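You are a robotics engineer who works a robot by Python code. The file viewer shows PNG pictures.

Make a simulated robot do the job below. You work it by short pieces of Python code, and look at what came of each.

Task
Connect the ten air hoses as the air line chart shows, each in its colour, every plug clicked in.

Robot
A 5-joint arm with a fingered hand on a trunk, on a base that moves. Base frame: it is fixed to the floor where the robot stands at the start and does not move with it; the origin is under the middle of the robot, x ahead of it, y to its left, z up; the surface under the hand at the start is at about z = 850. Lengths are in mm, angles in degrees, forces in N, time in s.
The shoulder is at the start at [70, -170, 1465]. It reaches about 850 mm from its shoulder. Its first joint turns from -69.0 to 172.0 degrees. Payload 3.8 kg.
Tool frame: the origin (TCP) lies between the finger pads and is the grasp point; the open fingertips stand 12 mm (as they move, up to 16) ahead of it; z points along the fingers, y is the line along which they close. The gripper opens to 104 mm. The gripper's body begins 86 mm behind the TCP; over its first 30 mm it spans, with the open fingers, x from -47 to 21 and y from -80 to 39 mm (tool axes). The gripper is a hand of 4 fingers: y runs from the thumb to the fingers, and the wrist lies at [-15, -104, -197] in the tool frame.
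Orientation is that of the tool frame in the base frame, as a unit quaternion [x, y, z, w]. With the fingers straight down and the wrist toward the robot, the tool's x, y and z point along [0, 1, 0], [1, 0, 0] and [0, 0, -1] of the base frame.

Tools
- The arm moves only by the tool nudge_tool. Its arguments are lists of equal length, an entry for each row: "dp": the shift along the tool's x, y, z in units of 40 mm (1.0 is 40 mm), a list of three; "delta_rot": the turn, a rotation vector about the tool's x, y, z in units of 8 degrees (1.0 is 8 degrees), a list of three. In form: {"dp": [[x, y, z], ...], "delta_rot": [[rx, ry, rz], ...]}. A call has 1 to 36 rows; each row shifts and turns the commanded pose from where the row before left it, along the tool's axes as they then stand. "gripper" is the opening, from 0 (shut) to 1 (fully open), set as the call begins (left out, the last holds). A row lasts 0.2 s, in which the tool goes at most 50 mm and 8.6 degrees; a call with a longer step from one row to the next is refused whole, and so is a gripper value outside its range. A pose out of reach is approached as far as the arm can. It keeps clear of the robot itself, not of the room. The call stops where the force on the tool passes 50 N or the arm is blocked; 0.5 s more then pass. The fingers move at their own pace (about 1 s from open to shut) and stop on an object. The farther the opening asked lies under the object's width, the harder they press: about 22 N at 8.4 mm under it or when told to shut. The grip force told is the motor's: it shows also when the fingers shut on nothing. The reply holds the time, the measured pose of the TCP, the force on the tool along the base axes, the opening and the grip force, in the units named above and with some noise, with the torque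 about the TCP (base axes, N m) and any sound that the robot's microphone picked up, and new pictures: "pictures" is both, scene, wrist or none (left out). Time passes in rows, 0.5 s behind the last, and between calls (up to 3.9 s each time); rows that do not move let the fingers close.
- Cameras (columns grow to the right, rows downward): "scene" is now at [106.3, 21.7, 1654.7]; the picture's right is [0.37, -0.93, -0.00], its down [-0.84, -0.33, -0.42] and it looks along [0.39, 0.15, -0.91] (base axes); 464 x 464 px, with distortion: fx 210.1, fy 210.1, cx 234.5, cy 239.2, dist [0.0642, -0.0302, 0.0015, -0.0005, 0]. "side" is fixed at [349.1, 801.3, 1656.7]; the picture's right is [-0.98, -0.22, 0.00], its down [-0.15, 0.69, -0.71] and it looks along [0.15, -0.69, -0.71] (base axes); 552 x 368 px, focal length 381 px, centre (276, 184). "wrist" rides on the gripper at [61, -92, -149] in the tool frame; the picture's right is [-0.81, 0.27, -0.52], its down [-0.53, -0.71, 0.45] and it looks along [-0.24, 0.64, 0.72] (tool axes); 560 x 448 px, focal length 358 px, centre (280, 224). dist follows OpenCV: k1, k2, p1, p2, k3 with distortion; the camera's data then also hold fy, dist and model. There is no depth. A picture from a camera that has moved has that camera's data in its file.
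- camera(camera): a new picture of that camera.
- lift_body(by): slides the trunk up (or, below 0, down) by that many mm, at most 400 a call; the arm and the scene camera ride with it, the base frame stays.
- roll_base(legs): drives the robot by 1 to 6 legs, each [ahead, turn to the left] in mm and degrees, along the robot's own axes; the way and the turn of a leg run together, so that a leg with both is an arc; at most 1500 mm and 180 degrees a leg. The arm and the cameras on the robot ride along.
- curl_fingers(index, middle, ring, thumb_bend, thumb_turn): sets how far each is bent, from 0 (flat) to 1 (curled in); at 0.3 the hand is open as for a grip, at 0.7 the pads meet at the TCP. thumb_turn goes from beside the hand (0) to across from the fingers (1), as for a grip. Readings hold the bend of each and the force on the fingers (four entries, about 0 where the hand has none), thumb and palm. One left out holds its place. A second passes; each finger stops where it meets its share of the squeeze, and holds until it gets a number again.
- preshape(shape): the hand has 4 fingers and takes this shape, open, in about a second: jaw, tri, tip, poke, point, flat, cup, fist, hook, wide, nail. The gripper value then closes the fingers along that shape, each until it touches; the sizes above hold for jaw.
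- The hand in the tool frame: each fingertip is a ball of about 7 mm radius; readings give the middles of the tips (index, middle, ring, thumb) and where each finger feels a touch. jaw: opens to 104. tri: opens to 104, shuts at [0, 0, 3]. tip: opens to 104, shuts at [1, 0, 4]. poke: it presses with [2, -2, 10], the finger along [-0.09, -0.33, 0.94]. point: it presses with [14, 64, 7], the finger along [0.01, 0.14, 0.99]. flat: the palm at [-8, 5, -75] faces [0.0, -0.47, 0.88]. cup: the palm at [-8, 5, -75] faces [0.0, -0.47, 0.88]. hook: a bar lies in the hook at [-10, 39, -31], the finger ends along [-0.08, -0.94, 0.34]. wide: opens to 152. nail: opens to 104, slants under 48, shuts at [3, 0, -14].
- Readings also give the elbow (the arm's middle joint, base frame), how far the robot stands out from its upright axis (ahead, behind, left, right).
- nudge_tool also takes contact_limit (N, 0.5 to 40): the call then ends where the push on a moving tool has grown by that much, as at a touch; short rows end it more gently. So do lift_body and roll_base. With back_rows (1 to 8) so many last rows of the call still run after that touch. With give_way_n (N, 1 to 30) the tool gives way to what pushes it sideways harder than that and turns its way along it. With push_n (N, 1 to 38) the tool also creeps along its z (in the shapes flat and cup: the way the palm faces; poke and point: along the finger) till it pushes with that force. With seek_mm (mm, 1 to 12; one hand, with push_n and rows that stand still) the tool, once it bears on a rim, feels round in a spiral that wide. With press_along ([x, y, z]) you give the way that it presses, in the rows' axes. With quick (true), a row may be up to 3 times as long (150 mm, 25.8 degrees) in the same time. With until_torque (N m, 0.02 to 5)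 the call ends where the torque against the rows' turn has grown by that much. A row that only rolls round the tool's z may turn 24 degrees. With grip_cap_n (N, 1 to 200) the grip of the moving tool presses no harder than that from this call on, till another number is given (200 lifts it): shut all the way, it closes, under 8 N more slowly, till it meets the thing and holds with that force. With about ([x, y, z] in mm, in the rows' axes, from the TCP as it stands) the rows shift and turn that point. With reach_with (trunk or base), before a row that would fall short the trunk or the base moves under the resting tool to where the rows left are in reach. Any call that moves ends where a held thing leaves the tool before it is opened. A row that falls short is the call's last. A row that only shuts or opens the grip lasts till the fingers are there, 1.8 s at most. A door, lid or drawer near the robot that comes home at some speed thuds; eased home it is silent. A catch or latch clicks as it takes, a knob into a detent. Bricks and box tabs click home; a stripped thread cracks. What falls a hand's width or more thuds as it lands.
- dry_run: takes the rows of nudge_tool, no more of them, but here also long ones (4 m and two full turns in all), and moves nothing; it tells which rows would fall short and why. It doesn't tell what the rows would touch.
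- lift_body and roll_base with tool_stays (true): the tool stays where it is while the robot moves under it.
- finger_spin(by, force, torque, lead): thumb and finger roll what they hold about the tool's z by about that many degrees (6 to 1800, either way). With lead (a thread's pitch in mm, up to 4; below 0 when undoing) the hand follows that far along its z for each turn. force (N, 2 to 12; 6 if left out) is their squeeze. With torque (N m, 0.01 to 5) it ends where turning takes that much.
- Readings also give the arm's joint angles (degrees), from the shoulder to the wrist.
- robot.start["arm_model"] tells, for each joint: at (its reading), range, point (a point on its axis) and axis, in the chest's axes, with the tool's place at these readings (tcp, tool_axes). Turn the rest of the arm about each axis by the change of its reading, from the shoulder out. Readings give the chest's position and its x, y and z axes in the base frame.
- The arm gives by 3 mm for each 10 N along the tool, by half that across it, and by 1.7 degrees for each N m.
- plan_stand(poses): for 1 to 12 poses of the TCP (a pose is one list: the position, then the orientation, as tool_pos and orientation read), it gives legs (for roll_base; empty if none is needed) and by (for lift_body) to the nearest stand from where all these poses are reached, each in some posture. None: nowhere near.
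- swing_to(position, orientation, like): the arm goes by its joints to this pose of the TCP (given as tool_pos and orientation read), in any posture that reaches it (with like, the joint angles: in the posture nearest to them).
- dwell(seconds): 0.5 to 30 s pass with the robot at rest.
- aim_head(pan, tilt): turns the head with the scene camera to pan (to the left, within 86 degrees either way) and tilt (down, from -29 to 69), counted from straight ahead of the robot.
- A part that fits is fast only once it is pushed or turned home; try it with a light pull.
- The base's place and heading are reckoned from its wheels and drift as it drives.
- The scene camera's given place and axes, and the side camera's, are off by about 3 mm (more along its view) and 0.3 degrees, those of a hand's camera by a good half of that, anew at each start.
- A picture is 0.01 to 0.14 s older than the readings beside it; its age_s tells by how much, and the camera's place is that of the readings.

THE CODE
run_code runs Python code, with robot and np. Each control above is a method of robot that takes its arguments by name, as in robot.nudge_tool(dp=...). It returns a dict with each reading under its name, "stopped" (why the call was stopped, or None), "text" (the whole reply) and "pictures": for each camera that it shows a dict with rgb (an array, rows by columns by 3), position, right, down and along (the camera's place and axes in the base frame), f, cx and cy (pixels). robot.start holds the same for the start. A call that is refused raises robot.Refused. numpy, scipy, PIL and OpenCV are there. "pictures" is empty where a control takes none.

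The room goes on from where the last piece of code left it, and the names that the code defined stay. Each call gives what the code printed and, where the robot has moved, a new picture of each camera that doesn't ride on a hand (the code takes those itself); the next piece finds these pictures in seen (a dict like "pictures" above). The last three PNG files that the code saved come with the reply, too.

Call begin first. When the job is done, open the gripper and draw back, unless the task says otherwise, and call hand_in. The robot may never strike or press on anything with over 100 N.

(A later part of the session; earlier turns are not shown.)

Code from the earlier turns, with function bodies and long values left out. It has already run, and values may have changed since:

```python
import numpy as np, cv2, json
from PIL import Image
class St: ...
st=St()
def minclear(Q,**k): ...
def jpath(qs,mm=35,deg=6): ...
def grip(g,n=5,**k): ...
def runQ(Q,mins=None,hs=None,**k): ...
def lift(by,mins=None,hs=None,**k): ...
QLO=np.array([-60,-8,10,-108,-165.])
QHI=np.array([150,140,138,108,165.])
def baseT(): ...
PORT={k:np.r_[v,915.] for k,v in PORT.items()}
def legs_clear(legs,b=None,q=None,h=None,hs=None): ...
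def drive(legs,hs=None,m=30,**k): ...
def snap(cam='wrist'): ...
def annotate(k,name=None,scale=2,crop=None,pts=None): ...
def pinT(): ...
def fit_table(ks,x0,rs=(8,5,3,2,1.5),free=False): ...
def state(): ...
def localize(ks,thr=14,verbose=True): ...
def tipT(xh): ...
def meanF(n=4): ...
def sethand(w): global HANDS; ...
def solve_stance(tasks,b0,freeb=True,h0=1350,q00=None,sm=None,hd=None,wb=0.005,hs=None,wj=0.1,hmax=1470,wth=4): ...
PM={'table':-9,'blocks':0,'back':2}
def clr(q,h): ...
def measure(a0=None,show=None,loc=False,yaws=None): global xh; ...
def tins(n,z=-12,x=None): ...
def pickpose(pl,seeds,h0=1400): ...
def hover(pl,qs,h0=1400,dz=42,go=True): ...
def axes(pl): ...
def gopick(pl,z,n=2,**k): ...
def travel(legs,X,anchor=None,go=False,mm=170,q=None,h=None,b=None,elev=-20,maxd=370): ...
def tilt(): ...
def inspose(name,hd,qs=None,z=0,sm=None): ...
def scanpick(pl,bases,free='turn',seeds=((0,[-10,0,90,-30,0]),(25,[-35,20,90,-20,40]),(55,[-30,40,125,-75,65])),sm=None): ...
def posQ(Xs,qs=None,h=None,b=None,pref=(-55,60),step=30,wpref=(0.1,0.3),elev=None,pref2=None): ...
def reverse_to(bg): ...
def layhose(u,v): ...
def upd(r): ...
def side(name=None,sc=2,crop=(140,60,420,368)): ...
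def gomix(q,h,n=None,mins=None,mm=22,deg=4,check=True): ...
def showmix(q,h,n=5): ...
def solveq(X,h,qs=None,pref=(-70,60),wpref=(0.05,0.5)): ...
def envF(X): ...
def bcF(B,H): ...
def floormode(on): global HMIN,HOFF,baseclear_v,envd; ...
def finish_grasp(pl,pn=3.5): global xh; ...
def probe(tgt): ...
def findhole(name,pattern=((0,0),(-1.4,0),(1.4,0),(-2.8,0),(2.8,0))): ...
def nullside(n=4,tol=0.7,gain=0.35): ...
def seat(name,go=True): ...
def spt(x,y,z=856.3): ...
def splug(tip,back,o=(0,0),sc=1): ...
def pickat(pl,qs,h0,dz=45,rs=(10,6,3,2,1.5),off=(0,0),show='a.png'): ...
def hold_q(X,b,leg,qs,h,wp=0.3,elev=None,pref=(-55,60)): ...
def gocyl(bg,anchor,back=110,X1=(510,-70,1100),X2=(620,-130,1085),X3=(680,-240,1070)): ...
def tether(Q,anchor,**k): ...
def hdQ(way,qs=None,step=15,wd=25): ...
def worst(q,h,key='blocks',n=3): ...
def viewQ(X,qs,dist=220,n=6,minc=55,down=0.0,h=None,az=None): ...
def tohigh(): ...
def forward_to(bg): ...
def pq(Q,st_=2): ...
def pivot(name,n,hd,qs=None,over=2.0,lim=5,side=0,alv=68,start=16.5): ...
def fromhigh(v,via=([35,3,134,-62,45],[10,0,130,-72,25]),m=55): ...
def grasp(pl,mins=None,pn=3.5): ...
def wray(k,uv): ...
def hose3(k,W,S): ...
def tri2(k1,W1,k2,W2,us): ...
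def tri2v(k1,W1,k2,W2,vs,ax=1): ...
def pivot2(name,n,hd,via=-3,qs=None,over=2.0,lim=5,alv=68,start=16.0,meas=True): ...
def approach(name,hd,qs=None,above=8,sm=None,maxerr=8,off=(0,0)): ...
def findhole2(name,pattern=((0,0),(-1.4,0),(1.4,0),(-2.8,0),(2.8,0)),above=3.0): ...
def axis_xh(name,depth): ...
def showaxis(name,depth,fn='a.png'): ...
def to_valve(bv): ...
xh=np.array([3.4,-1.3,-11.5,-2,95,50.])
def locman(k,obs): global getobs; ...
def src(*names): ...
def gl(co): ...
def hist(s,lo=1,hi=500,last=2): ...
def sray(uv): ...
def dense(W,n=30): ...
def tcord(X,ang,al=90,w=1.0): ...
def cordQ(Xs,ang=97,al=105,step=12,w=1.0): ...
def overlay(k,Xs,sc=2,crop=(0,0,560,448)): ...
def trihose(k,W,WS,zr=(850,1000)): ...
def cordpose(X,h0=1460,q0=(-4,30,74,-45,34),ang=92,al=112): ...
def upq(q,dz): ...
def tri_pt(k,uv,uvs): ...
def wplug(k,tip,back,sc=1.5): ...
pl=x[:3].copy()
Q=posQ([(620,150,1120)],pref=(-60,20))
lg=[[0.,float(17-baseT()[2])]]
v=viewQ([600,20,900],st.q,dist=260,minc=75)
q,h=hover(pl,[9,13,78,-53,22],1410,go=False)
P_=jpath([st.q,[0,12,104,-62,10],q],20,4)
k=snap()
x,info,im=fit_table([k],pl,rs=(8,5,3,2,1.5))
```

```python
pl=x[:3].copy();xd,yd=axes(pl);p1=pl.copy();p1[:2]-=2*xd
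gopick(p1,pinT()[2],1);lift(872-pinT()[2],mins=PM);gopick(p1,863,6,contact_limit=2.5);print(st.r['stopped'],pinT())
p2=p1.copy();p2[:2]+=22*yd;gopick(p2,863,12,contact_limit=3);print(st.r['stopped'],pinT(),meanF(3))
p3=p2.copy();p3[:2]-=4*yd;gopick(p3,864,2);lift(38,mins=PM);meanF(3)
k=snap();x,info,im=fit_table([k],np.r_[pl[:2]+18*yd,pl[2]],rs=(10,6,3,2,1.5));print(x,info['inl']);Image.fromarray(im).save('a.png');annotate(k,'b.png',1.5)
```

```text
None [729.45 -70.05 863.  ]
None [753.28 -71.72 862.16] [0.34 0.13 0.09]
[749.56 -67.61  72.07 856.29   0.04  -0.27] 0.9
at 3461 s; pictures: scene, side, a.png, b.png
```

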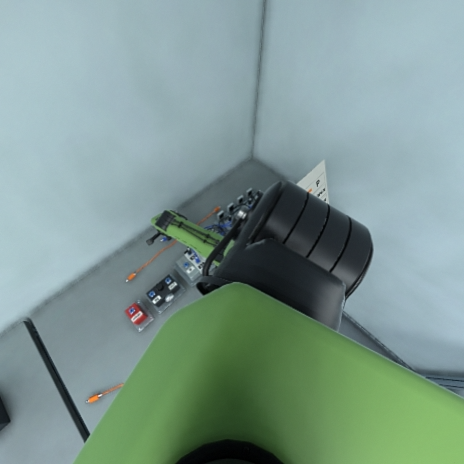

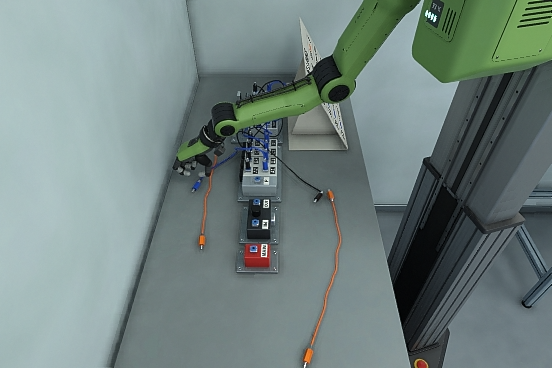

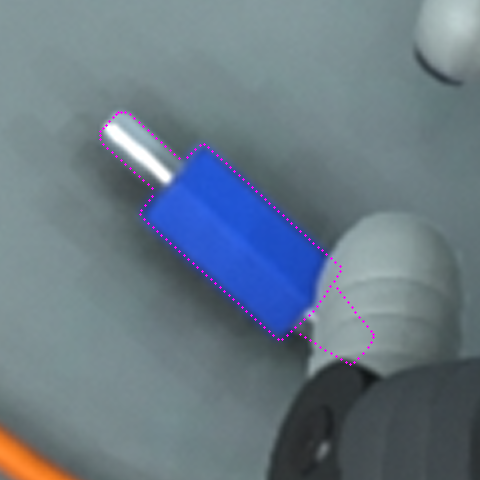

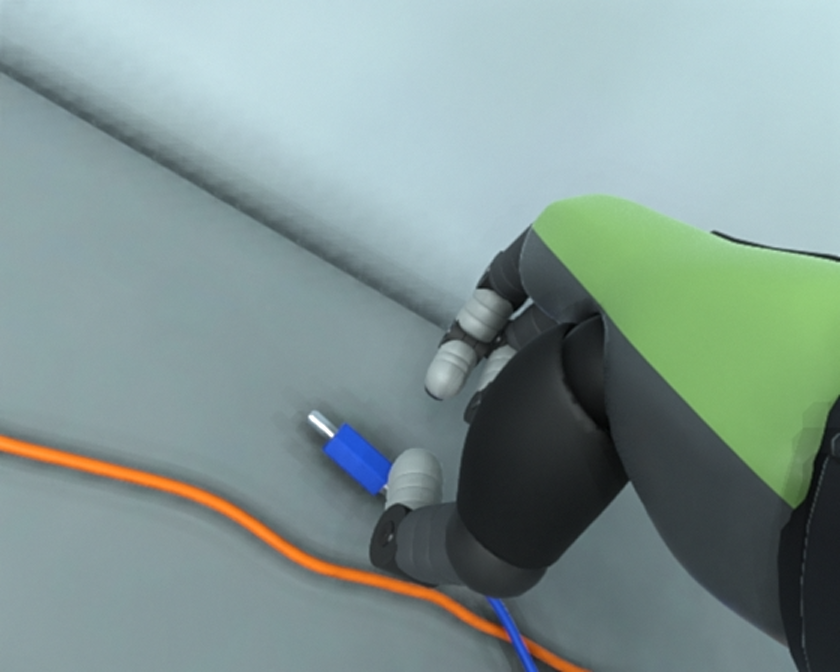

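```python
pl=x[:3].copy();o=pickpose(pl,[st.q],1400);print(o);showmix(o['q'],o['h']+44,3)
scanpick(pl,[baseT()[:2]],seeds=((17,st.q),(25,[5,25,80,-55,45])),sm={'chart':45})
```

```text
{'q': array([ 15.26,  18.79, 101.56, -84.89,  34.13]), 'h': np.float64(1242.0238579651596), 'err': np.float64(2.476258928334316), 'hd': np.float64(-13.766630938824523), 'cl': {'table': -1, 'chart': 43, 'back': 49, 'right': 534, 'blocks': 0}}
[ 15.  14.  62. -43.  22.] 1484 [750. -72. 902.] -5 [43, 72, 47, 559, 59]
[ 15.  15.  76. -57.  26.] 1418 [763. -72. 902.] -8 [43, 55, 33, 550, 72]
[ 15.  17.  89. -71.  30.] 1352 [762. -71. 903.] -11 [44, 39, 35, 541, 70]
[ 15.  19. 102. -85.  34.] 1286 [745. -70. 901.] -14 [43, 32, 53, 532, 41]
[130.  64.  28.] 12.0 [  4.  24.  69. -45.  48.] 1445 4.9 -10 [-2, 44, 48, 534, 49] 42.0
[130.  64.  28.] 12.0 [  4.  24.  69. -45.  48.] 1445 4.9 -10 [-2, 44, 48, 534, 49] 42.0
at 3461 s; pictures: none, as the robot has not moved
```

```python
xd,yd=axes(pl);c_=pl[:2]-11*xd;p1=np.array([c_[0]+1,c_[1],86.])
gopick(p1,pinT()[2],1);lift(874-pinT()[2],mins=PM);gopick(p1,861,6,contact_limit=2.5);print(st.r['stopped'],pinT())
p2=p1+[8.5,-0.5,0];gopick(p2,861,6,contact_limit=3);print(st.r['stopped'],pinT(),meanF(3))
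p3=p2+[-4,3,0];gopick(p3,863,2);lift(38,mins=PM);meanF(3)
k=snap();x,info,im=fit_table([k],np.r_[pl[:2]+[2,0],84],rs=(10,6,3,2,1.5));print(x,info['inl']);Image.fromarray(im).save('a.png')
o=pickpose(x[:3],[st.q],1400);print(o)
```

```text
None [747.25 -79.1  860.55]
None [755.13 -79.26 861.34] [ 0.06  0.07 -0.01]
[751.15 -67.38  71.92 856.27   0.05  -0.28] 0.89
{'q': array([ 15.41,  18.73, 101.05, -84.5 ,  34.16]), 'h': np.float64(1243.3257230302436), 'err': np.float64(2.620226226719774), 'hd': np.float64(-13.674352113208675), 'cl': {'table': -1, 'chart': 43, 'back': 47, 'right': 534, 'blocks': 0}}
at 3469 s; pictures: scene, side, a.png
```

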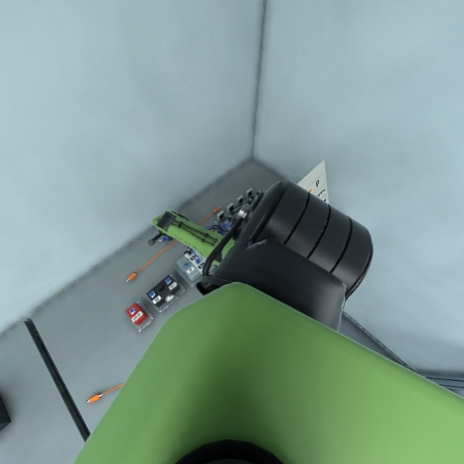

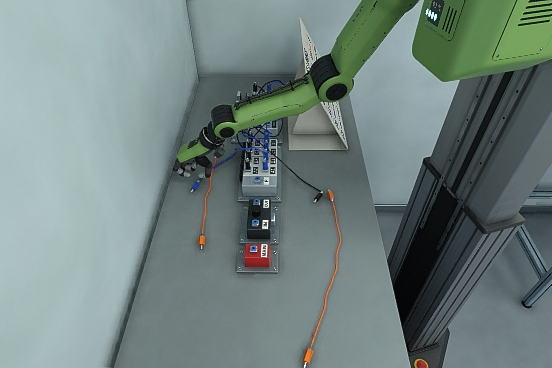

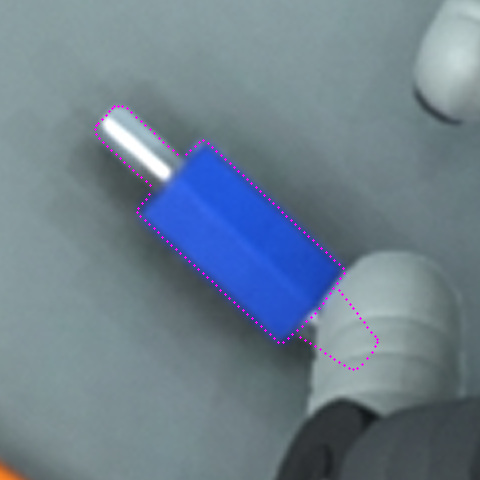

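```python
pl=x[:3].copy();xd,yd=axes(pl);c_=pl[:2]+10*xd;p1=np.array([c_[0],c_[1],86.])
gopick(p1,pinT()[2],2);lift(874-pinT()[2],mins=PM);gopick(p1,861,6,contact_limit=2.5);print(st.r['stopped'],pinT())
p2=p1+[-11,0.5,0];gopick(p2,861,7,contact_limit=3);print(st.r['stopped'],pinT(),meanF(3))
p3=p2+[4,-8,0];gopick(p3,864,3);lift(38,mins=PM);meanF(3)
k=snap();x,info,im=fit_table([k],np.r_[pl[:2]+[-4,0],84],rs=(10,6,3,2,1.5));print(x,info['inl']);Image.fromarray(im).save('a.png')
o=pickpose(x[:3],[st.q],1400);print(o)
```

```text
None [755.8  -58.56 862.1 ]
None [742.02 -59.43 859.46] [0.3  0.23 0.06]
[744.42 -67.71  77.61 856.31   0.    -0.23] 0.93
{'q': array([ 11.01,  17.04,  91.94, -70.11,  30.27]), 'h': np.float64(1317.4931394433079), 'err': np.float64(1.5923116915756954), 'hd': np.float64(-9.82477064759225), 'cl': {'table': -2, 'chart': 34, 'back': 53, 'right': 536, 'blocks': 35}}
at 3477 s; pictures: scene, side, a.png
```

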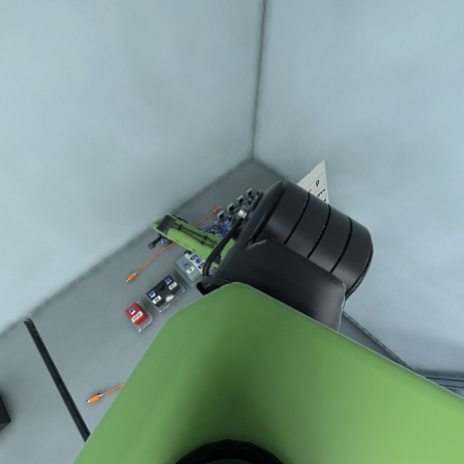

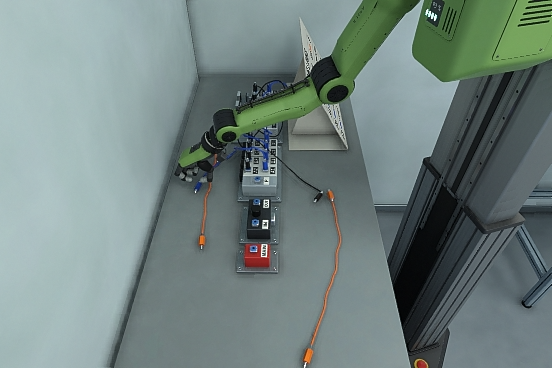

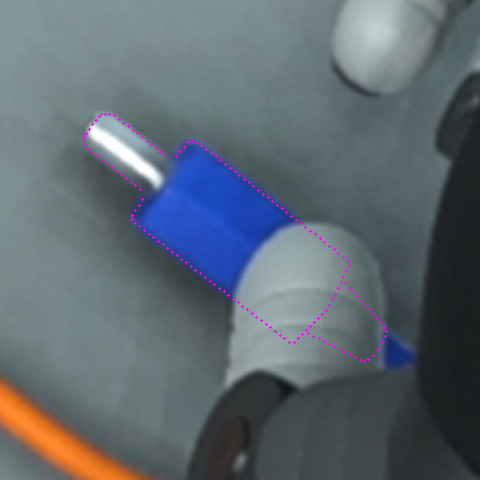

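```python
pl=x[:3].copy()
for a_ in (81,82,83,84):
    o=pickpose(np.r_[pl[:2],a_],[st.q],1430);print(a_,o['q'].round(),round(o['h']),round(o['err'],1),o['cl'])
p1=np.r_[pl[:2],83.];o=pickpose(p1,[st.q],1430);showmix(o['q'],o['h']+42,3)
```

```text
81 [ 11.  17.  90. -67.  28.] 1331 0.0 {'table': -1, 'chart': 36, 'back': 52, 'right': 538, 'blocks': 39}
82 [ 10.  16.  86. -63.  27.] 1352 0.0 {'table': -1, 'chart': 40, 'back': 52, 'right': 541, 'blocks': 44}
83 [ 10.  16.  82. -58.  26.] 1373 0.0 {'table': -1, 'chart': 46, 'back': 52, 'right': 544, 'blocks': 43}
84 [ 11.  15.  77. -53.  25.] 1396 0.0 {'table': -2, 'chart': 53, 'back': 52, 'right': 548, 'blocks': 43}
[ 16.  13.  57. -38.  21.] 1486 [747. -68. 885.] -3 [27, 76, 50, 565, 49]
[ 14.  14.  65. -45.  23.] 1463 [748. -70. 889.] -5 [30, 68, 48, 557, 52]
[ 12.  15.  73. -52.  24.] 1439 [746. -71. 894.] -6 [35, 63, 51, 549, 52]
[ 10.  16.  82. -58.  26.] 1415 [740. -72. 899.] -7 [40, 53, 57, 541, 49]
at 3477 s; pictures: none, as the robot has not moved
```

```python
gomix(o['q'],o['h']+42,n=4,mins={'table':8,'blocks':20,'chart':30});meanF(3)
k=snap();x,info,im=fit_table([k],pl,rs=(6,3,2,1.5));print(x,info['inl'])
if info['inl']>0.7 and abs(x[2]-79)<5:
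    im=grasp(np.r_[x[:2],82.5]);print(st.r['touch'])
Image.fromarray(im).save('a.png')
```

```text
[742.91 -66.31  77.88 856.31   0.01  -0.19] 0.94
err [-1.41  0.63  0.14] {'al': 89.5, 'tilt': -0.2, 'yaw': 0.6}
  pin [744.13 -66.36 857.59] F [0.6, 0.1, 0.8] None w 22.2 ff 0.1 [0.0, 0.1, 0.0, 0.1, 0.2, 0.0] tips [[3.4, 17.8, -13.9], [3.5, -19.3, -15.4]] touch None h 1386.0
  pin [744.02 -67.3  858.1 ] F [0.2, -0.3, 1.7] [-0.63, -0.23, 3.67] w 10.3 ff 4.9 [6.2, 0.1, 0.1, 0.0, 5.3, 0.1] tips [[4.2, 11.4, -14.7], [2.7, -13.0, -14.9]] touch [[3.6, 8.6, -13.2], None, None, [2.7, -9.4, -12.8]] h 1386.0
  pin [745.95 -68.11 870.52] F [-0.2, -0.5, -0.1] [0.11, -0.19, 0.16] w 9.2 ff 10.1 [8.2, 0.1, 0.0, 0.0, 8.1, 0.0] tips [[4.6, 10.0, -13.9], [2.7, -13.0, -14.9]] touch [[4.0, 6.6, -14.6], None, None, [2.8, -8.0, -13.1]] h 1399.8
[  2.86  -0.78 -11.1    0.84  93.91   0.33] 0.96
[[3.6, 5.9, -15.5], None, None, [3.4, -8.1, -12.8]]
at 3496 s; pictures: scene, side, a.png
```

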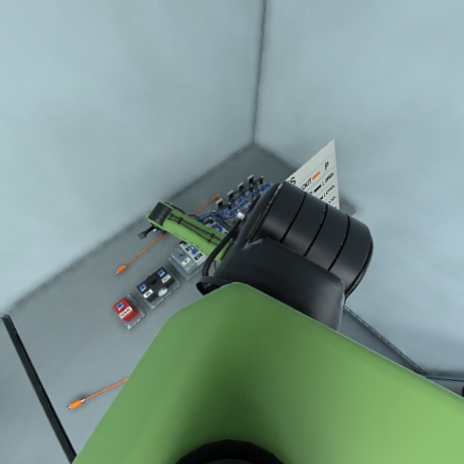

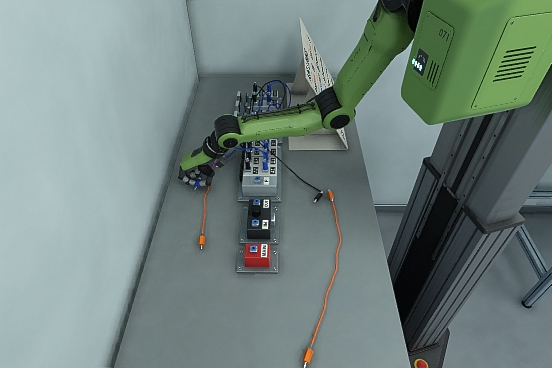

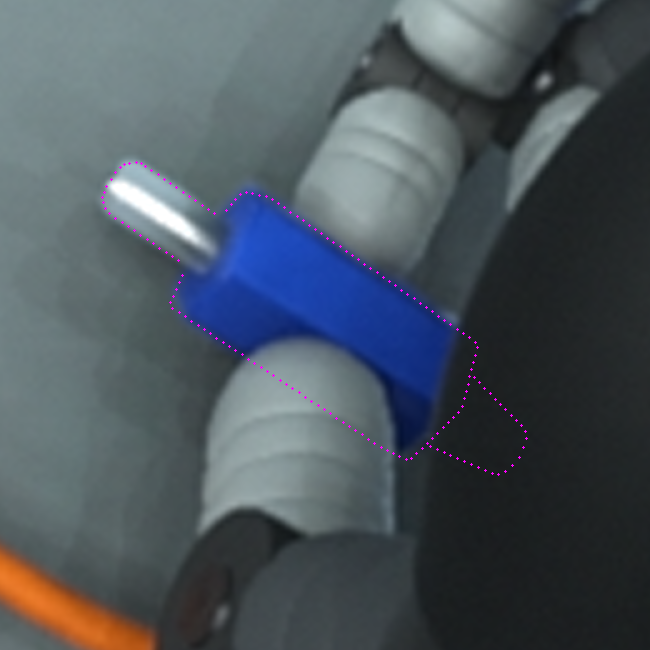

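```python
lift(1486-st.cp[2],mins=PM);sethand(10)
Q=posQ([(730,-70,1030),(700,-80,1110)],pref=(-58,50));print(minclear(Q),Q[-1].round());runQ(jpath(list(Q),20,4),mins={'chart':35},contact_limit=3);print(meanF(3));side('a.png',5,(170,70,310,210))
travel([[0,39-baseT()[2]]],(690,-110,1130),'A1')
```

```text
{'table': 96, 'chart': 54, 'back': 54, 'right': 454, 'blocks': 91} [ -6.  27. 117. -59.  50.]
[-0.08 -0.17 -0.24]
[ 0. 11.] [-20.  51. 123. -57.  60.] [ 671. -162. 1130.] [ 704.  -56. 1130.] clr 92 tether 246 base 42
[ 0. 11.] [-41.  83. 127. -64.  60.] [ 672. -162. 1129.] [ 705.  -55. 1129.] clr 110 tether 246 base 42
at 3505 s; pictures: scene, side, a.png
```

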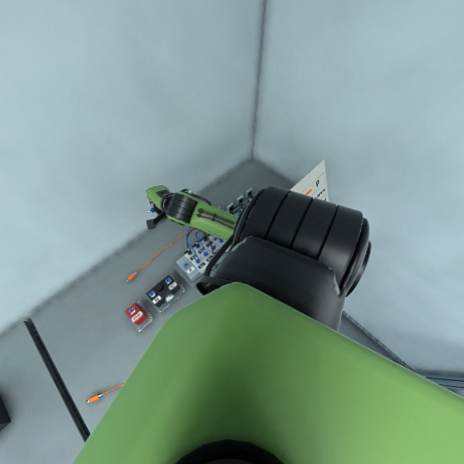

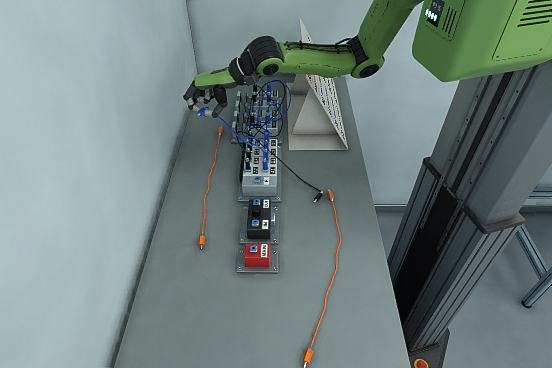

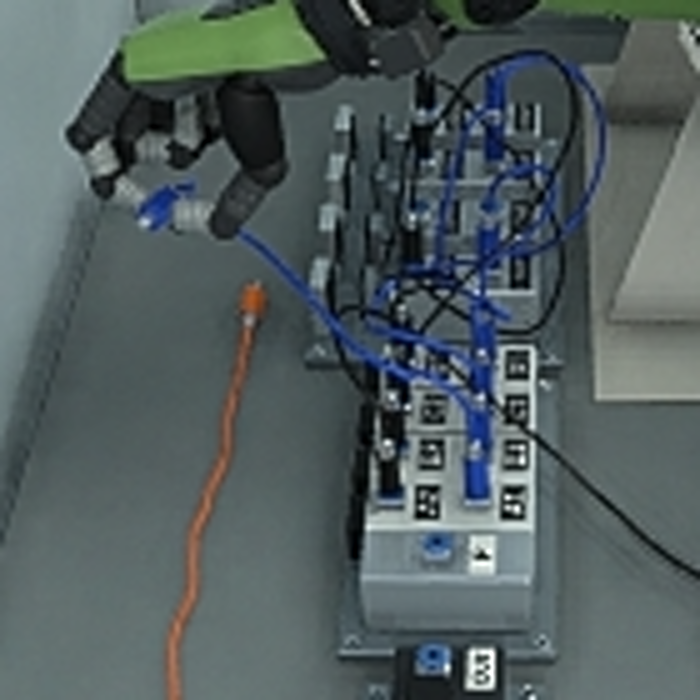

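```python
travel([[0,39-baseT()[2]]],(690,-125,1130),'A1',go=True)
k,im=measure();state();print(baseT(),st.q)
Q=hdQ([(700,-200,1100,-50),(675,-290,1075,-80)]);pq(Q,3)
qe2=np.array([12,44,22,-100,58.]);P_=jpath([Q[-1],[-8,52,58,-106,56],qe2],30,6);pq(P_,2)
```

```text
base [126.19  61.23  39.05] {'pin': [700.1, -67.5, 1128.0], 'elev': -65, 'azim': 126, 'hd': 0} [8.0, 8.0] 7.4
  xh [  2.69  -1.08 -11.43  -2.16  95.46  -7.  ] inl 0.87 123 [-0.02 -0.  ] tip [ 27.56  -2.02 -13.81]
  pin [ 700.73  -66.6  1128.1 ] F [-0.6, 0.7, 0.0] [-0.4, -0.24, -0.57] w 7.6 ff 9.5 [8.3, 0.0, 0.1, 0.0, 8.2, 0.0] tips [[2.4, 9.7, -13.4], [1.9, -13.8, -15.5]] touch [[3.2, 6.5, -15.6], None, None, [1.8, -8.1, -13.3]] h 1485.3
[126.29  61.22  38.95] [-42.4  83.4 126.5 -65.8  58.7]
[-42.  83. 126. -66.  59.] [ 701.  -66. 1128.] 0 [270, 201, 115, 393, 191]
[-38.  75. 125. -74.  57.] [ 701.  -97. 1122.] -11 [263, 179, 111, 383, 183]
[-35.  70. 122. -82.  57.] [ 700. -128. 1115.] -23 [257, 160, 106, 383, 176]
[-31.  65. 118. -89.  57.] [ 700. -159. 1109.] -35 [250, 146, 102, 387, 170]
[-28.  62. 113. -95.  57.] [ 700. -190. 1102.] -46 [244, 133, 99, 394, 163]
[-25.  60. 107. -99.  57.] [ 694. -223. 1094.] -57 [235, 121, 104, 401, 153]
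[ -23.   58.  100. -103.   56.] [ 684. -256. 1084.] -68 [226, 109, 106, 408, 143]
[ -19.   56.   91. -106.   56.] [ 675. -290. 1075.] -79 [217, 99, 108, 418, 137]
[ -19.   56.   91. -106.   56.] [ 675. -290. 1075.] -79 [217, 99, 108, 418, 137]
[ -19.   56.   91. -106.   56.] [ 675. -290. 1075.] -79 [217, 99, 108, 418, 137]
[ -15.   54.   78. -106.   56.] [ 667. -334. 1063.] -90 [205, 93, 111, 379, 118]
[ -10.   53.   65. -106.   56.] [ 646. -372. 1053.] -102 [190, 88, 102, 334, 105]
[  -4.   50.   51. -105.   56.] [ 622. -389. 1034.] -113 [168, 84, 92, 310, 89]
[   4.   47.   36. -102.   57.] [ 598. -381. 1006.] -123 [144, 87, 88, 313, 60]
[  12.   44.   22. -100.   58.] [ 569. -357.  981.] -132 [119, 96, 93, 332, 34]
[  12.   44.   22. -100.   58.] [ 569. -357.  981.] -132 [119, 96, 93, 332, 34]
at 3513 s; pictures: scene, side
```

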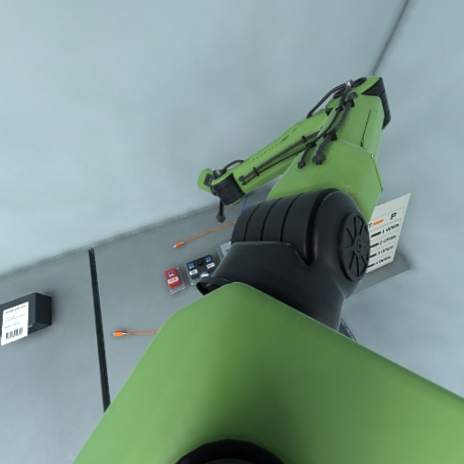

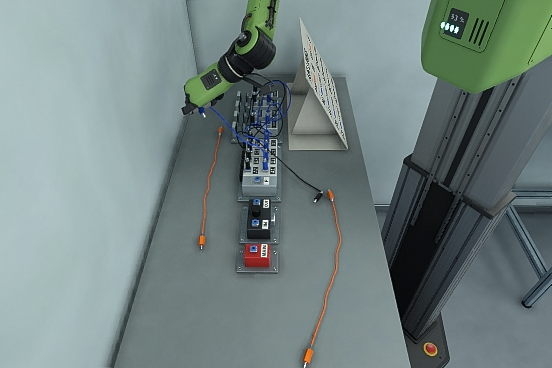

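```python
runQ(jpath(list(Q),25,5));meanF(3);kA=snap()
P_=jpath([st.q,[-8,52,58,-106,56],[5,46.5,33,-102,57]],20,4);runQ(P_,contact_limit=4);print(meanF(3));k,im=measure();localize([kA,k]);annotate(k,'b.png',2);annotate(kA,'c.png',2);side('a.png',7,(205,70,325,180));state();print(baseT())
```

```text
[ 0.07 -0.09 -0.06]
  xh [  2.97  -1.18 -11.7   -1.55  94.96  -9.38] inl 0.85 124 [-0.  -0.2] tip [ 27.87  -1.85 -13.86]
localize n 4 shift [ 1.58 -0.76  0.16 -0.44] rms 0.27 dz -0.2
  pin [ 586.97 -382.32 1000.46] F [-0.4, -0.4, -0.1] [0.32, 0.0, -0.27] w 7.4 ff 10.3 [8.0, 0.0, 0.0, 0.0, 8.2, 0.0] tips [[2.4, 9.7, -13.4], [1.9, -13.2, -15.3]] touch [[3.1, 6.3, -14.5], None, None, [2.4, -8.6, -13.8]] h 1485.3
[126.68  59.24  39.11]
at 3528 s; pictures: scene, side, b.png, c.png, a.png
```

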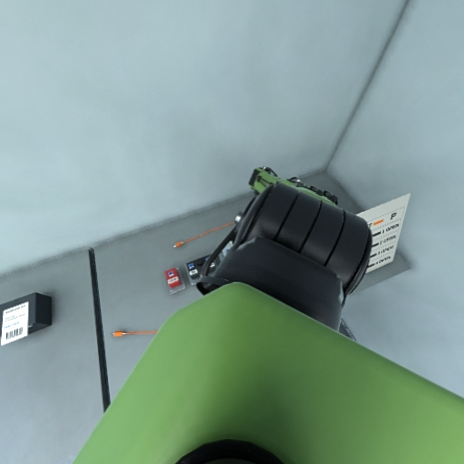

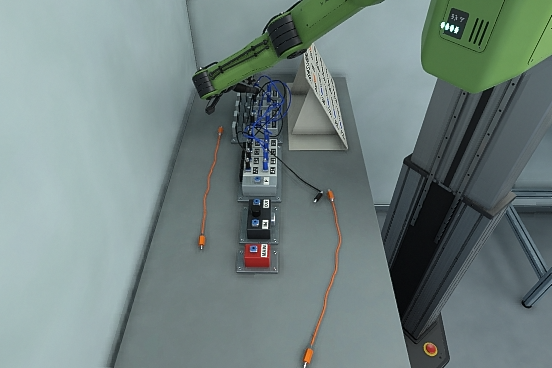

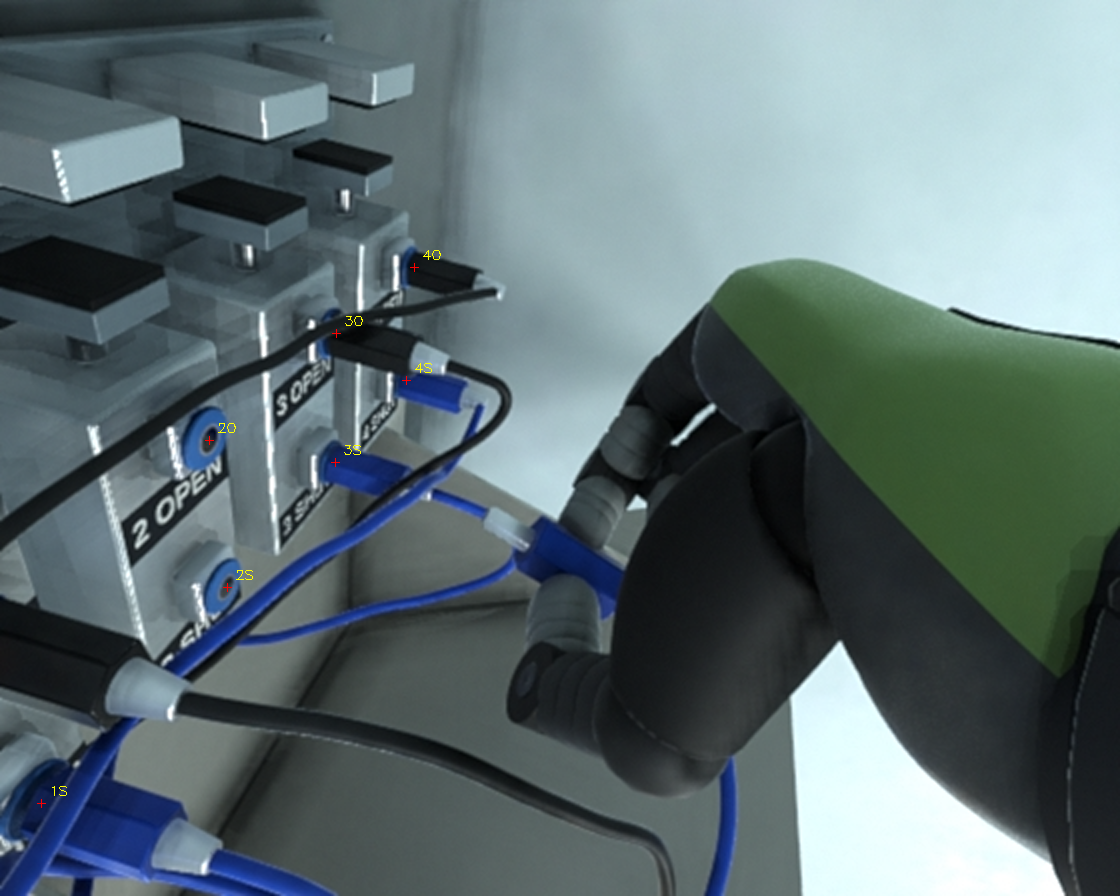

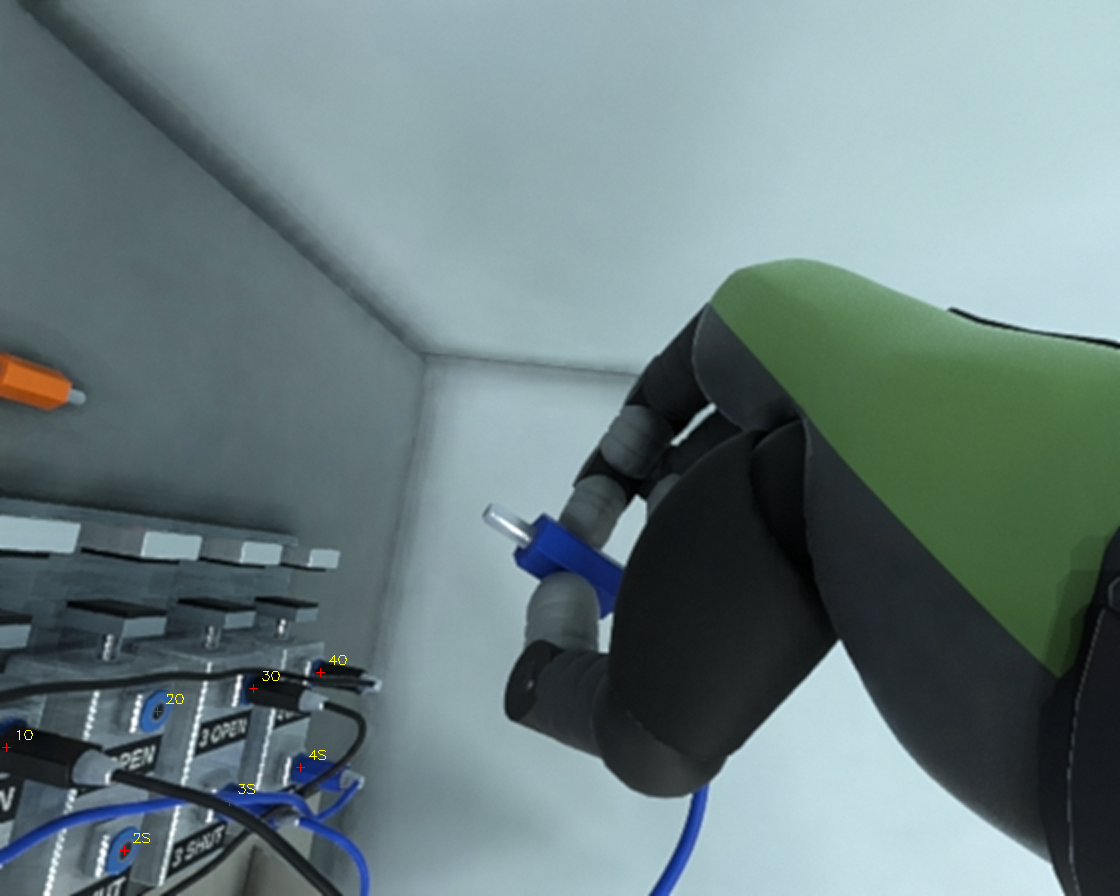

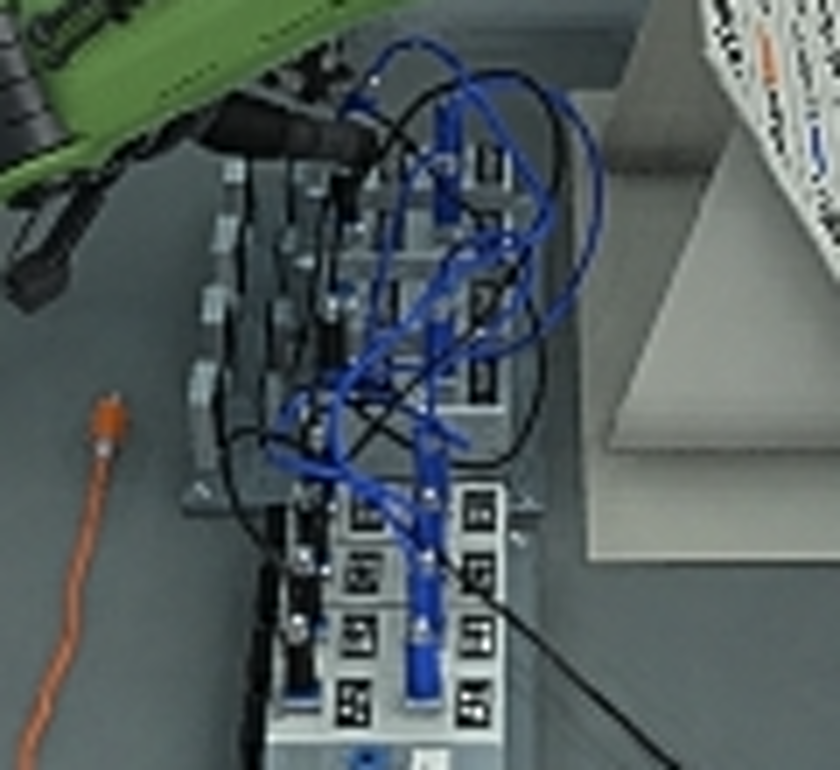

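```python
k=pivot2('2S',(1,0),-134,over=3.5)
annotate(k,'b.png',2)
```

```text
pivot [ 12.  44.  14. -97.  59.] 1440 0.4 -135 L [1.  0.1 0. ] {'table': 57, 'chart': 56, 'back': 116, 'right': 310, 'blocks': 3}
  xh [  2.54  -1.25 -11.75  -1.64  94.63  -4.96] inl 0.85 126 [ 0.02 -0.17] tip [ 27.45  -1.96 -13.77]
  between [-1.81  0.7   3.48] [-0.31 -0.36  0.57]
  tip [-17.78   1.02  -4.68]
  F [-3.44 -0.45  1.28] short 0.7327607962996581
  xh [  2.53  -1.41 -12.91  -5.28  72.74  -8.42] inl 0.85 140 [ 0.01 -0.02] tip [26.31 -3.71 -5.53]
  pin [ 547.18 -378.67  965.41] F [0.2, 0.8, -0.1] [0.2, 0.08, -0.01] w 7.2 ff 10.1 [8.9, 0.0, 0.0, 0.0, 8.9, 0.1] tips [[2.4, 9.7, -13.4], [1.9, -13.2, -15.3]] touch [[3.5, 5.4, -13.3], None, None, [1.4, -8.0, -14.0]] h 1471.8
at 3545 s; pictures: scene, side, a.png, b.png
```

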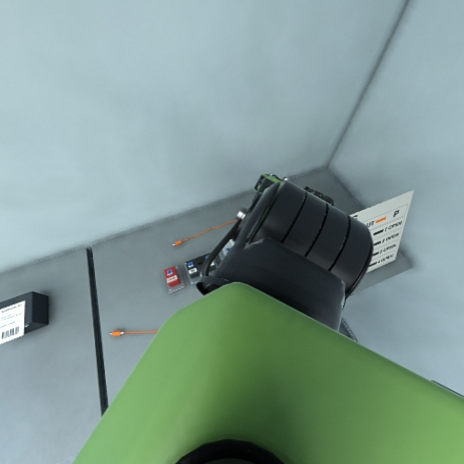

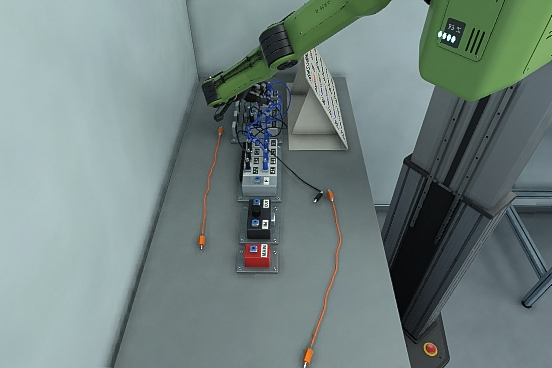

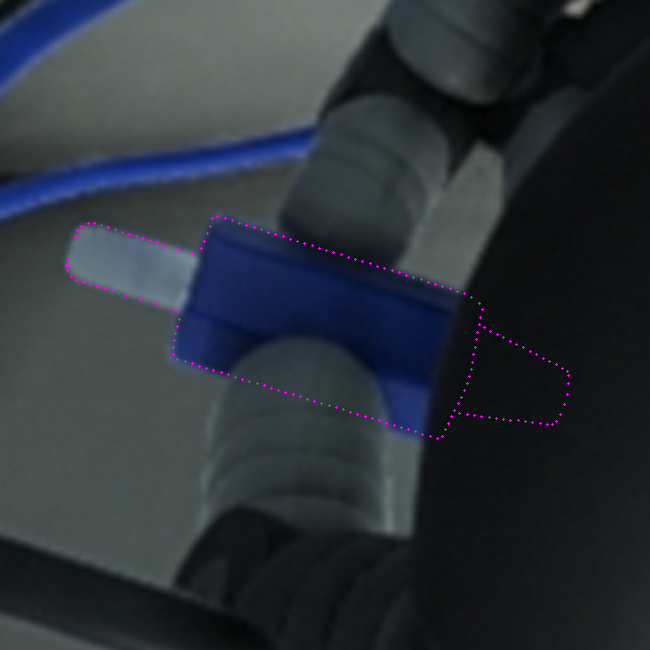

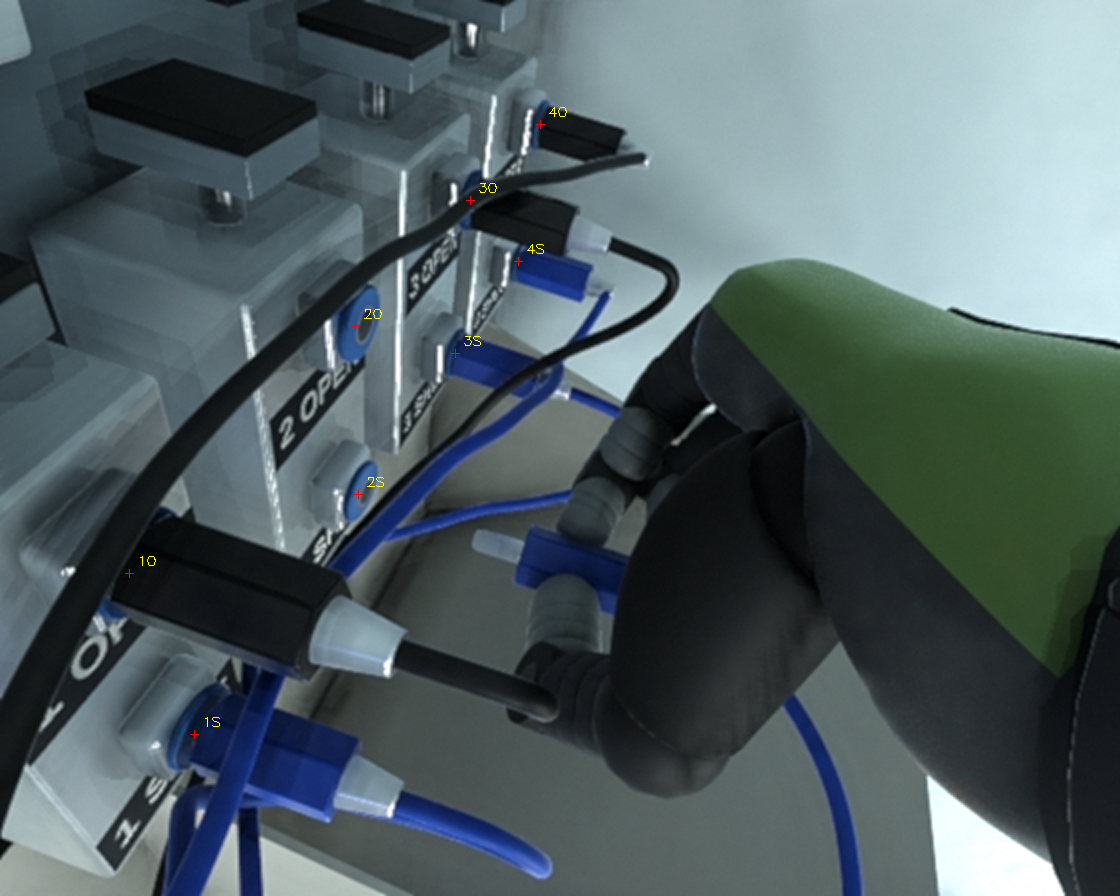

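```python
localize([k])
for hd in (-128,-134,-140): o=inspose('2S',hd);print(worst(o['q'],o['h']-12),clr(o['q'],o['h']-12))
approach('2S',-135,above=9)
meanF(3);k=snap();print(tipT(xh)-PORT['2S'],tilt())
annotate(k,'a.png',1.5)
Image.fromarray(annotate(k,None,4,(150,190,350,350))).save('b.png')
```

```text
localize: too few 1
inspose [   8.   46.   24. -108.   58.] 1407 9.1 -137 {'table': 47, 'chart': 39, 'back': 100, 'right': 308, 'blocks': 6}
[(26, 1.4, [693.0, -271.0, 904.0], 19.0), (19, 2.7, [598.0, -340.0, 944.0], 18.0), (24, 5.1, [633.0, -326.0, 969.0], 36.0)] {'table': 35, 'chart': 32, 'back': 101, 'right': 307, 'blocks': 1}
inspose [   8.   46.   23. -108.   58.] 1406 9.1 -137 {'table': 47, 'chart': 40, 'back': 99, 'right': 308, 'blocks': 6}
[(26, 1.4, [694.0, -271.0, 904.0], 19.0), (19, 2.6, [598.0, -340.0, 943.0], 18.0), (24, 5.3, [634.0, -326.0, 968.0], 36.0)] {'table': 35, 'chart': 33, 'back': 100, 'right': 307, 'blocks': 1}
inspose [   8.   46.   23. -108.   58.] 1405 9.1 -137 {'table': 46, 'chart': 40, 'back': 99, 'right': 308, 'blocks': 5}
[(26, 1.4, [694.0, -271.0, 903.0], 19.0), (19, 2.4, [598.0, -340.0, 943.0], 18.0), (4, 5.2, [543.0, -368.0, 924.0], 8.5)] {'table': 34, 'chart': 33, 'back': 99, 'right': 307, 'blocks': 1}
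inspose [   8.   46.   24. -108.   58.] 1407 9.1 -137 {'table': 47, 'chart': 39, 'back': 100, 'right': 308, 'blocks': 6}
Traceback (most recent call last):
  File "code474", line 3, in <module>
    approach('2S',-135,above=9)
    ~~~~~~~~^^^^^^^^^^^^^^^^^^^
  File "code347", line 3, in approach
    if o['err']>maxerr or c['blocks']<-3 or c['chart']<22 or c['back']<10: raise Exception(f'approach pose {c}')
                                                                           ^^^^^^^^^^^^^^^^^^^^^^^^^^^^^^^^^^^^^
Exception: approach pose {'table': 35, 'chart': 32, 'back': 100, 'right': 307, 'blocks': 1}
at 3545 s; pictures: none, as the robot has not moved
```

```python
src('task_ins','tilt','alignQ','relQ')
k,im=measure();b=baseT()
for dth in (0,2,4,6):
    for x_ in (xh,):
        r_=solve_stance([tins('2S',-10,x=x_)],b+[0,0,dth],False,1400,[[10,45,18,-103,60]],hd=[-135],hmax=1455,sm={'blocks':3,'chart':38});o=r_[1][0];print(dth,o['q'].round(),round(o['h']),round(o['err'],1),round(o['hd']),list(o['cl'].values()))
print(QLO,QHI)
```

```text
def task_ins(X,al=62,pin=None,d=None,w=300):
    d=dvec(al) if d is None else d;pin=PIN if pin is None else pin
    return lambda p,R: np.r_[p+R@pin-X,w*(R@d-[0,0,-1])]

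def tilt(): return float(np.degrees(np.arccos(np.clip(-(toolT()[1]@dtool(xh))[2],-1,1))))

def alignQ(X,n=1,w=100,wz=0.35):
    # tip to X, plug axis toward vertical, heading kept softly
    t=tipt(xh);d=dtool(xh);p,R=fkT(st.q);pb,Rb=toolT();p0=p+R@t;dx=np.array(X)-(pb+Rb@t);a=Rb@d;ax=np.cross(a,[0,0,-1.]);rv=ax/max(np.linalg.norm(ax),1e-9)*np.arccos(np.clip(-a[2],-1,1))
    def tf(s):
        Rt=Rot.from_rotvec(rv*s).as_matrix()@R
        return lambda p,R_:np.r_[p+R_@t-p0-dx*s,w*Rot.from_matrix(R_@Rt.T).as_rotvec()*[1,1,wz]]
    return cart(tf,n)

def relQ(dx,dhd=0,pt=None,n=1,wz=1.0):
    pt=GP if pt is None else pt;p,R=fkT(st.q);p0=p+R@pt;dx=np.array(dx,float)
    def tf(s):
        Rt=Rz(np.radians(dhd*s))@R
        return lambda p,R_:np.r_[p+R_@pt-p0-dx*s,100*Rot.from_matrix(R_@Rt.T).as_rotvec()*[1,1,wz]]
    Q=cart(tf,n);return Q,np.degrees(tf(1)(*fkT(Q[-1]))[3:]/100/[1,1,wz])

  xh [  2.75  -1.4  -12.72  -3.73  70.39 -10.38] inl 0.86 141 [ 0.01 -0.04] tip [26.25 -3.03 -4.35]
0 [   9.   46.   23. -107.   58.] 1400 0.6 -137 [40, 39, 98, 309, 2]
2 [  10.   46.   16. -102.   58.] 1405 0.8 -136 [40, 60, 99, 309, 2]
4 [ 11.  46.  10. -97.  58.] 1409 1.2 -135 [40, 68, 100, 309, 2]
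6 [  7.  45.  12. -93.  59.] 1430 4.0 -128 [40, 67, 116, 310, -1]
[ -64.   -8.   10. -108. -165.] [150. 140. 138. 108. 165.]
at 3546 s; pictures: scene, side
```

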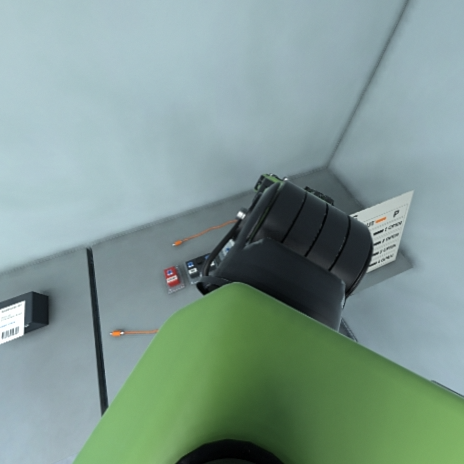

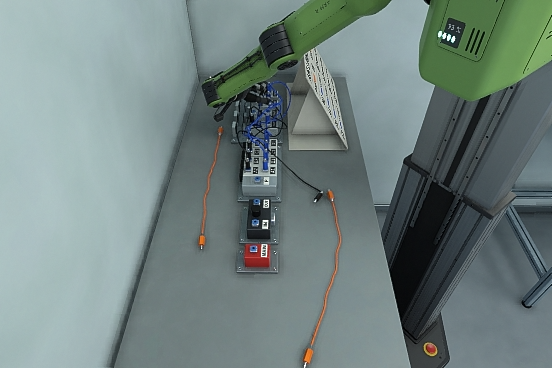

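```python
approach('2S',-135,above=9,maxerr=10,sm={'blocks':3,'chart':38})
meanF(3);k=snap();print(tipT(xh)-PORT['2S'],tilt(),st.q)
annotate(k,'a.png',1.5)
Image.fromarray(annotate(k,None,4,(150,190,350,350))).save('b.png')
```

```text
inspose [   8.   46.   25. -107.   58.] 1413 0.1 -135 {'table': 50, 'chart': 40, 'back': 101, 'right': 310, 'blocks': 3}
[1.21 0.3  7.55] 0.4687909527339201 [   8.    45.5   24.5 -106.4   58.5]
at 3550 s; pictures: scene, side, a.png, b.png
```

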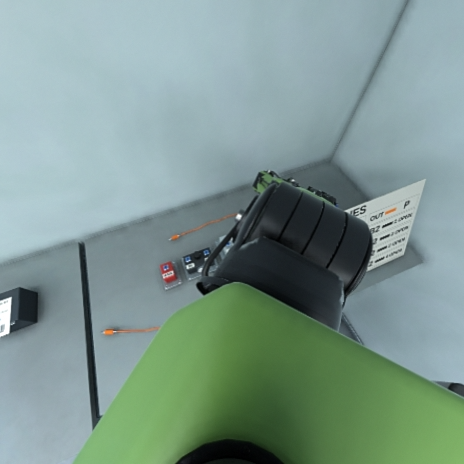

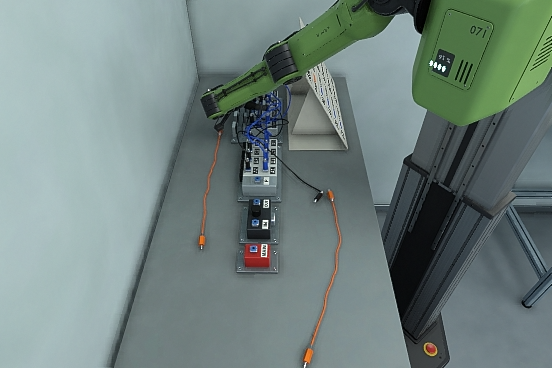

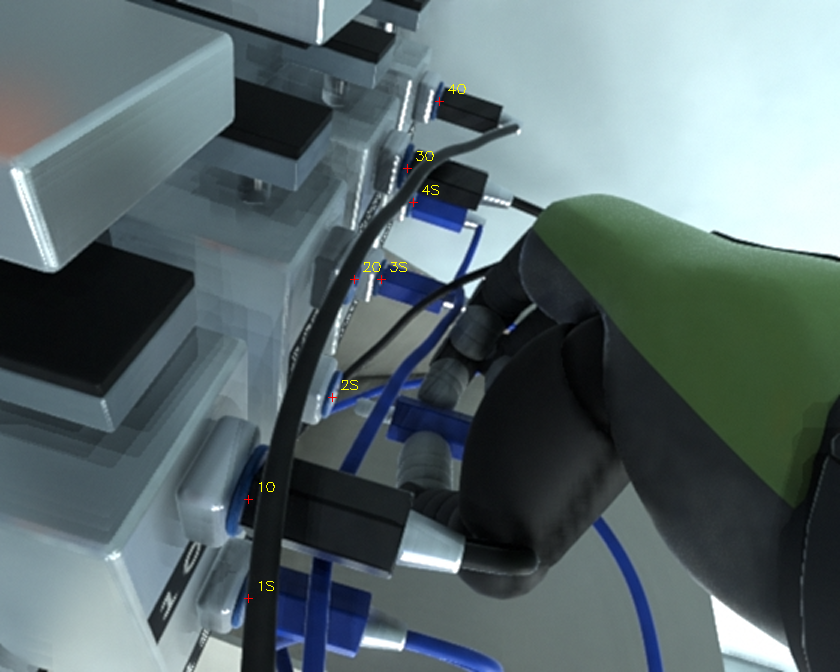

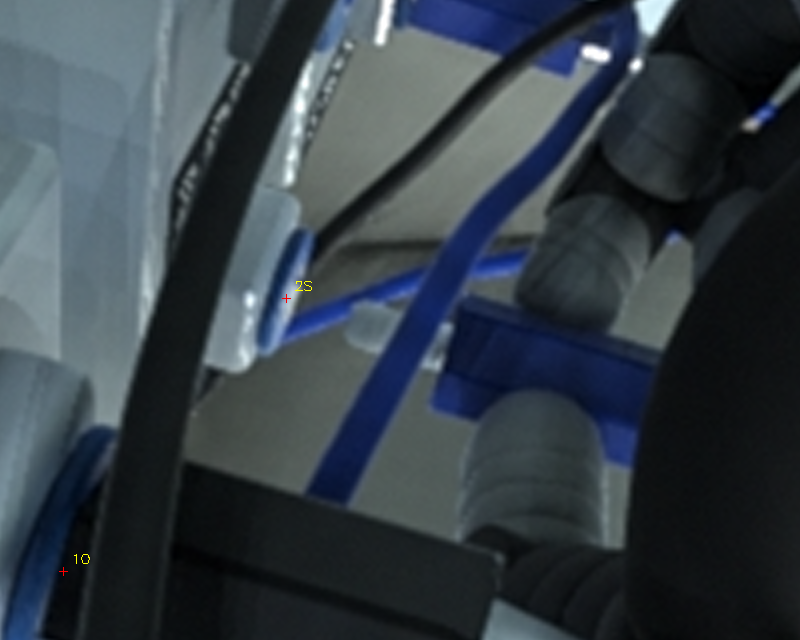

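```python
ok,tgt=findhole2('2S');print(ok,tgt,tipT(xh)-PORT['2S'],meanF(3));state()
k=snap();Image.fromarray(annotate(k,None,4,(170,190,350,340))).save('b.png')
```

```text
rings 5 [ 0.04 -1.34  0.  ]
  rings 6 [ 0.2  -2.44  0.  ]
 try 0 0 resid [-0.12  0.1 ] z -0.33 True
   probe -1.92 [-0.   -1.63  3.1 ]
  rings 6 [-0.54 -0.69  0.  ]
  rings 5 [-0.54 -1.47  0.  ]
 try -1.4 0 resid [-0.12  0.08] z -2.7 True
   probe -3.6 [-0.52 -0.18  3.44]
True [ 545.99 -378.19  909.47] [-0.12 -0.66 -3.6 ] [-0.73 -0.18  3.11]
  pin [ 547.24 -379.01  931.53] F [-0.3, -0.9, 3.6] [-0.69, -0.3, 3.11] w 7.5 ff 10.1 [10.1, 0.1, 0.0, 0.1, 10.0, 0.0] tips [[2.4, 9.7, -13.4], [1.9, -13.2, -15.3]] touch [[3.3, 5.0, -14.2], None, None, [2.3, -8.3, -13.7]] h 1414.4
at 3567 s; pictures: scene, side, b.png
```

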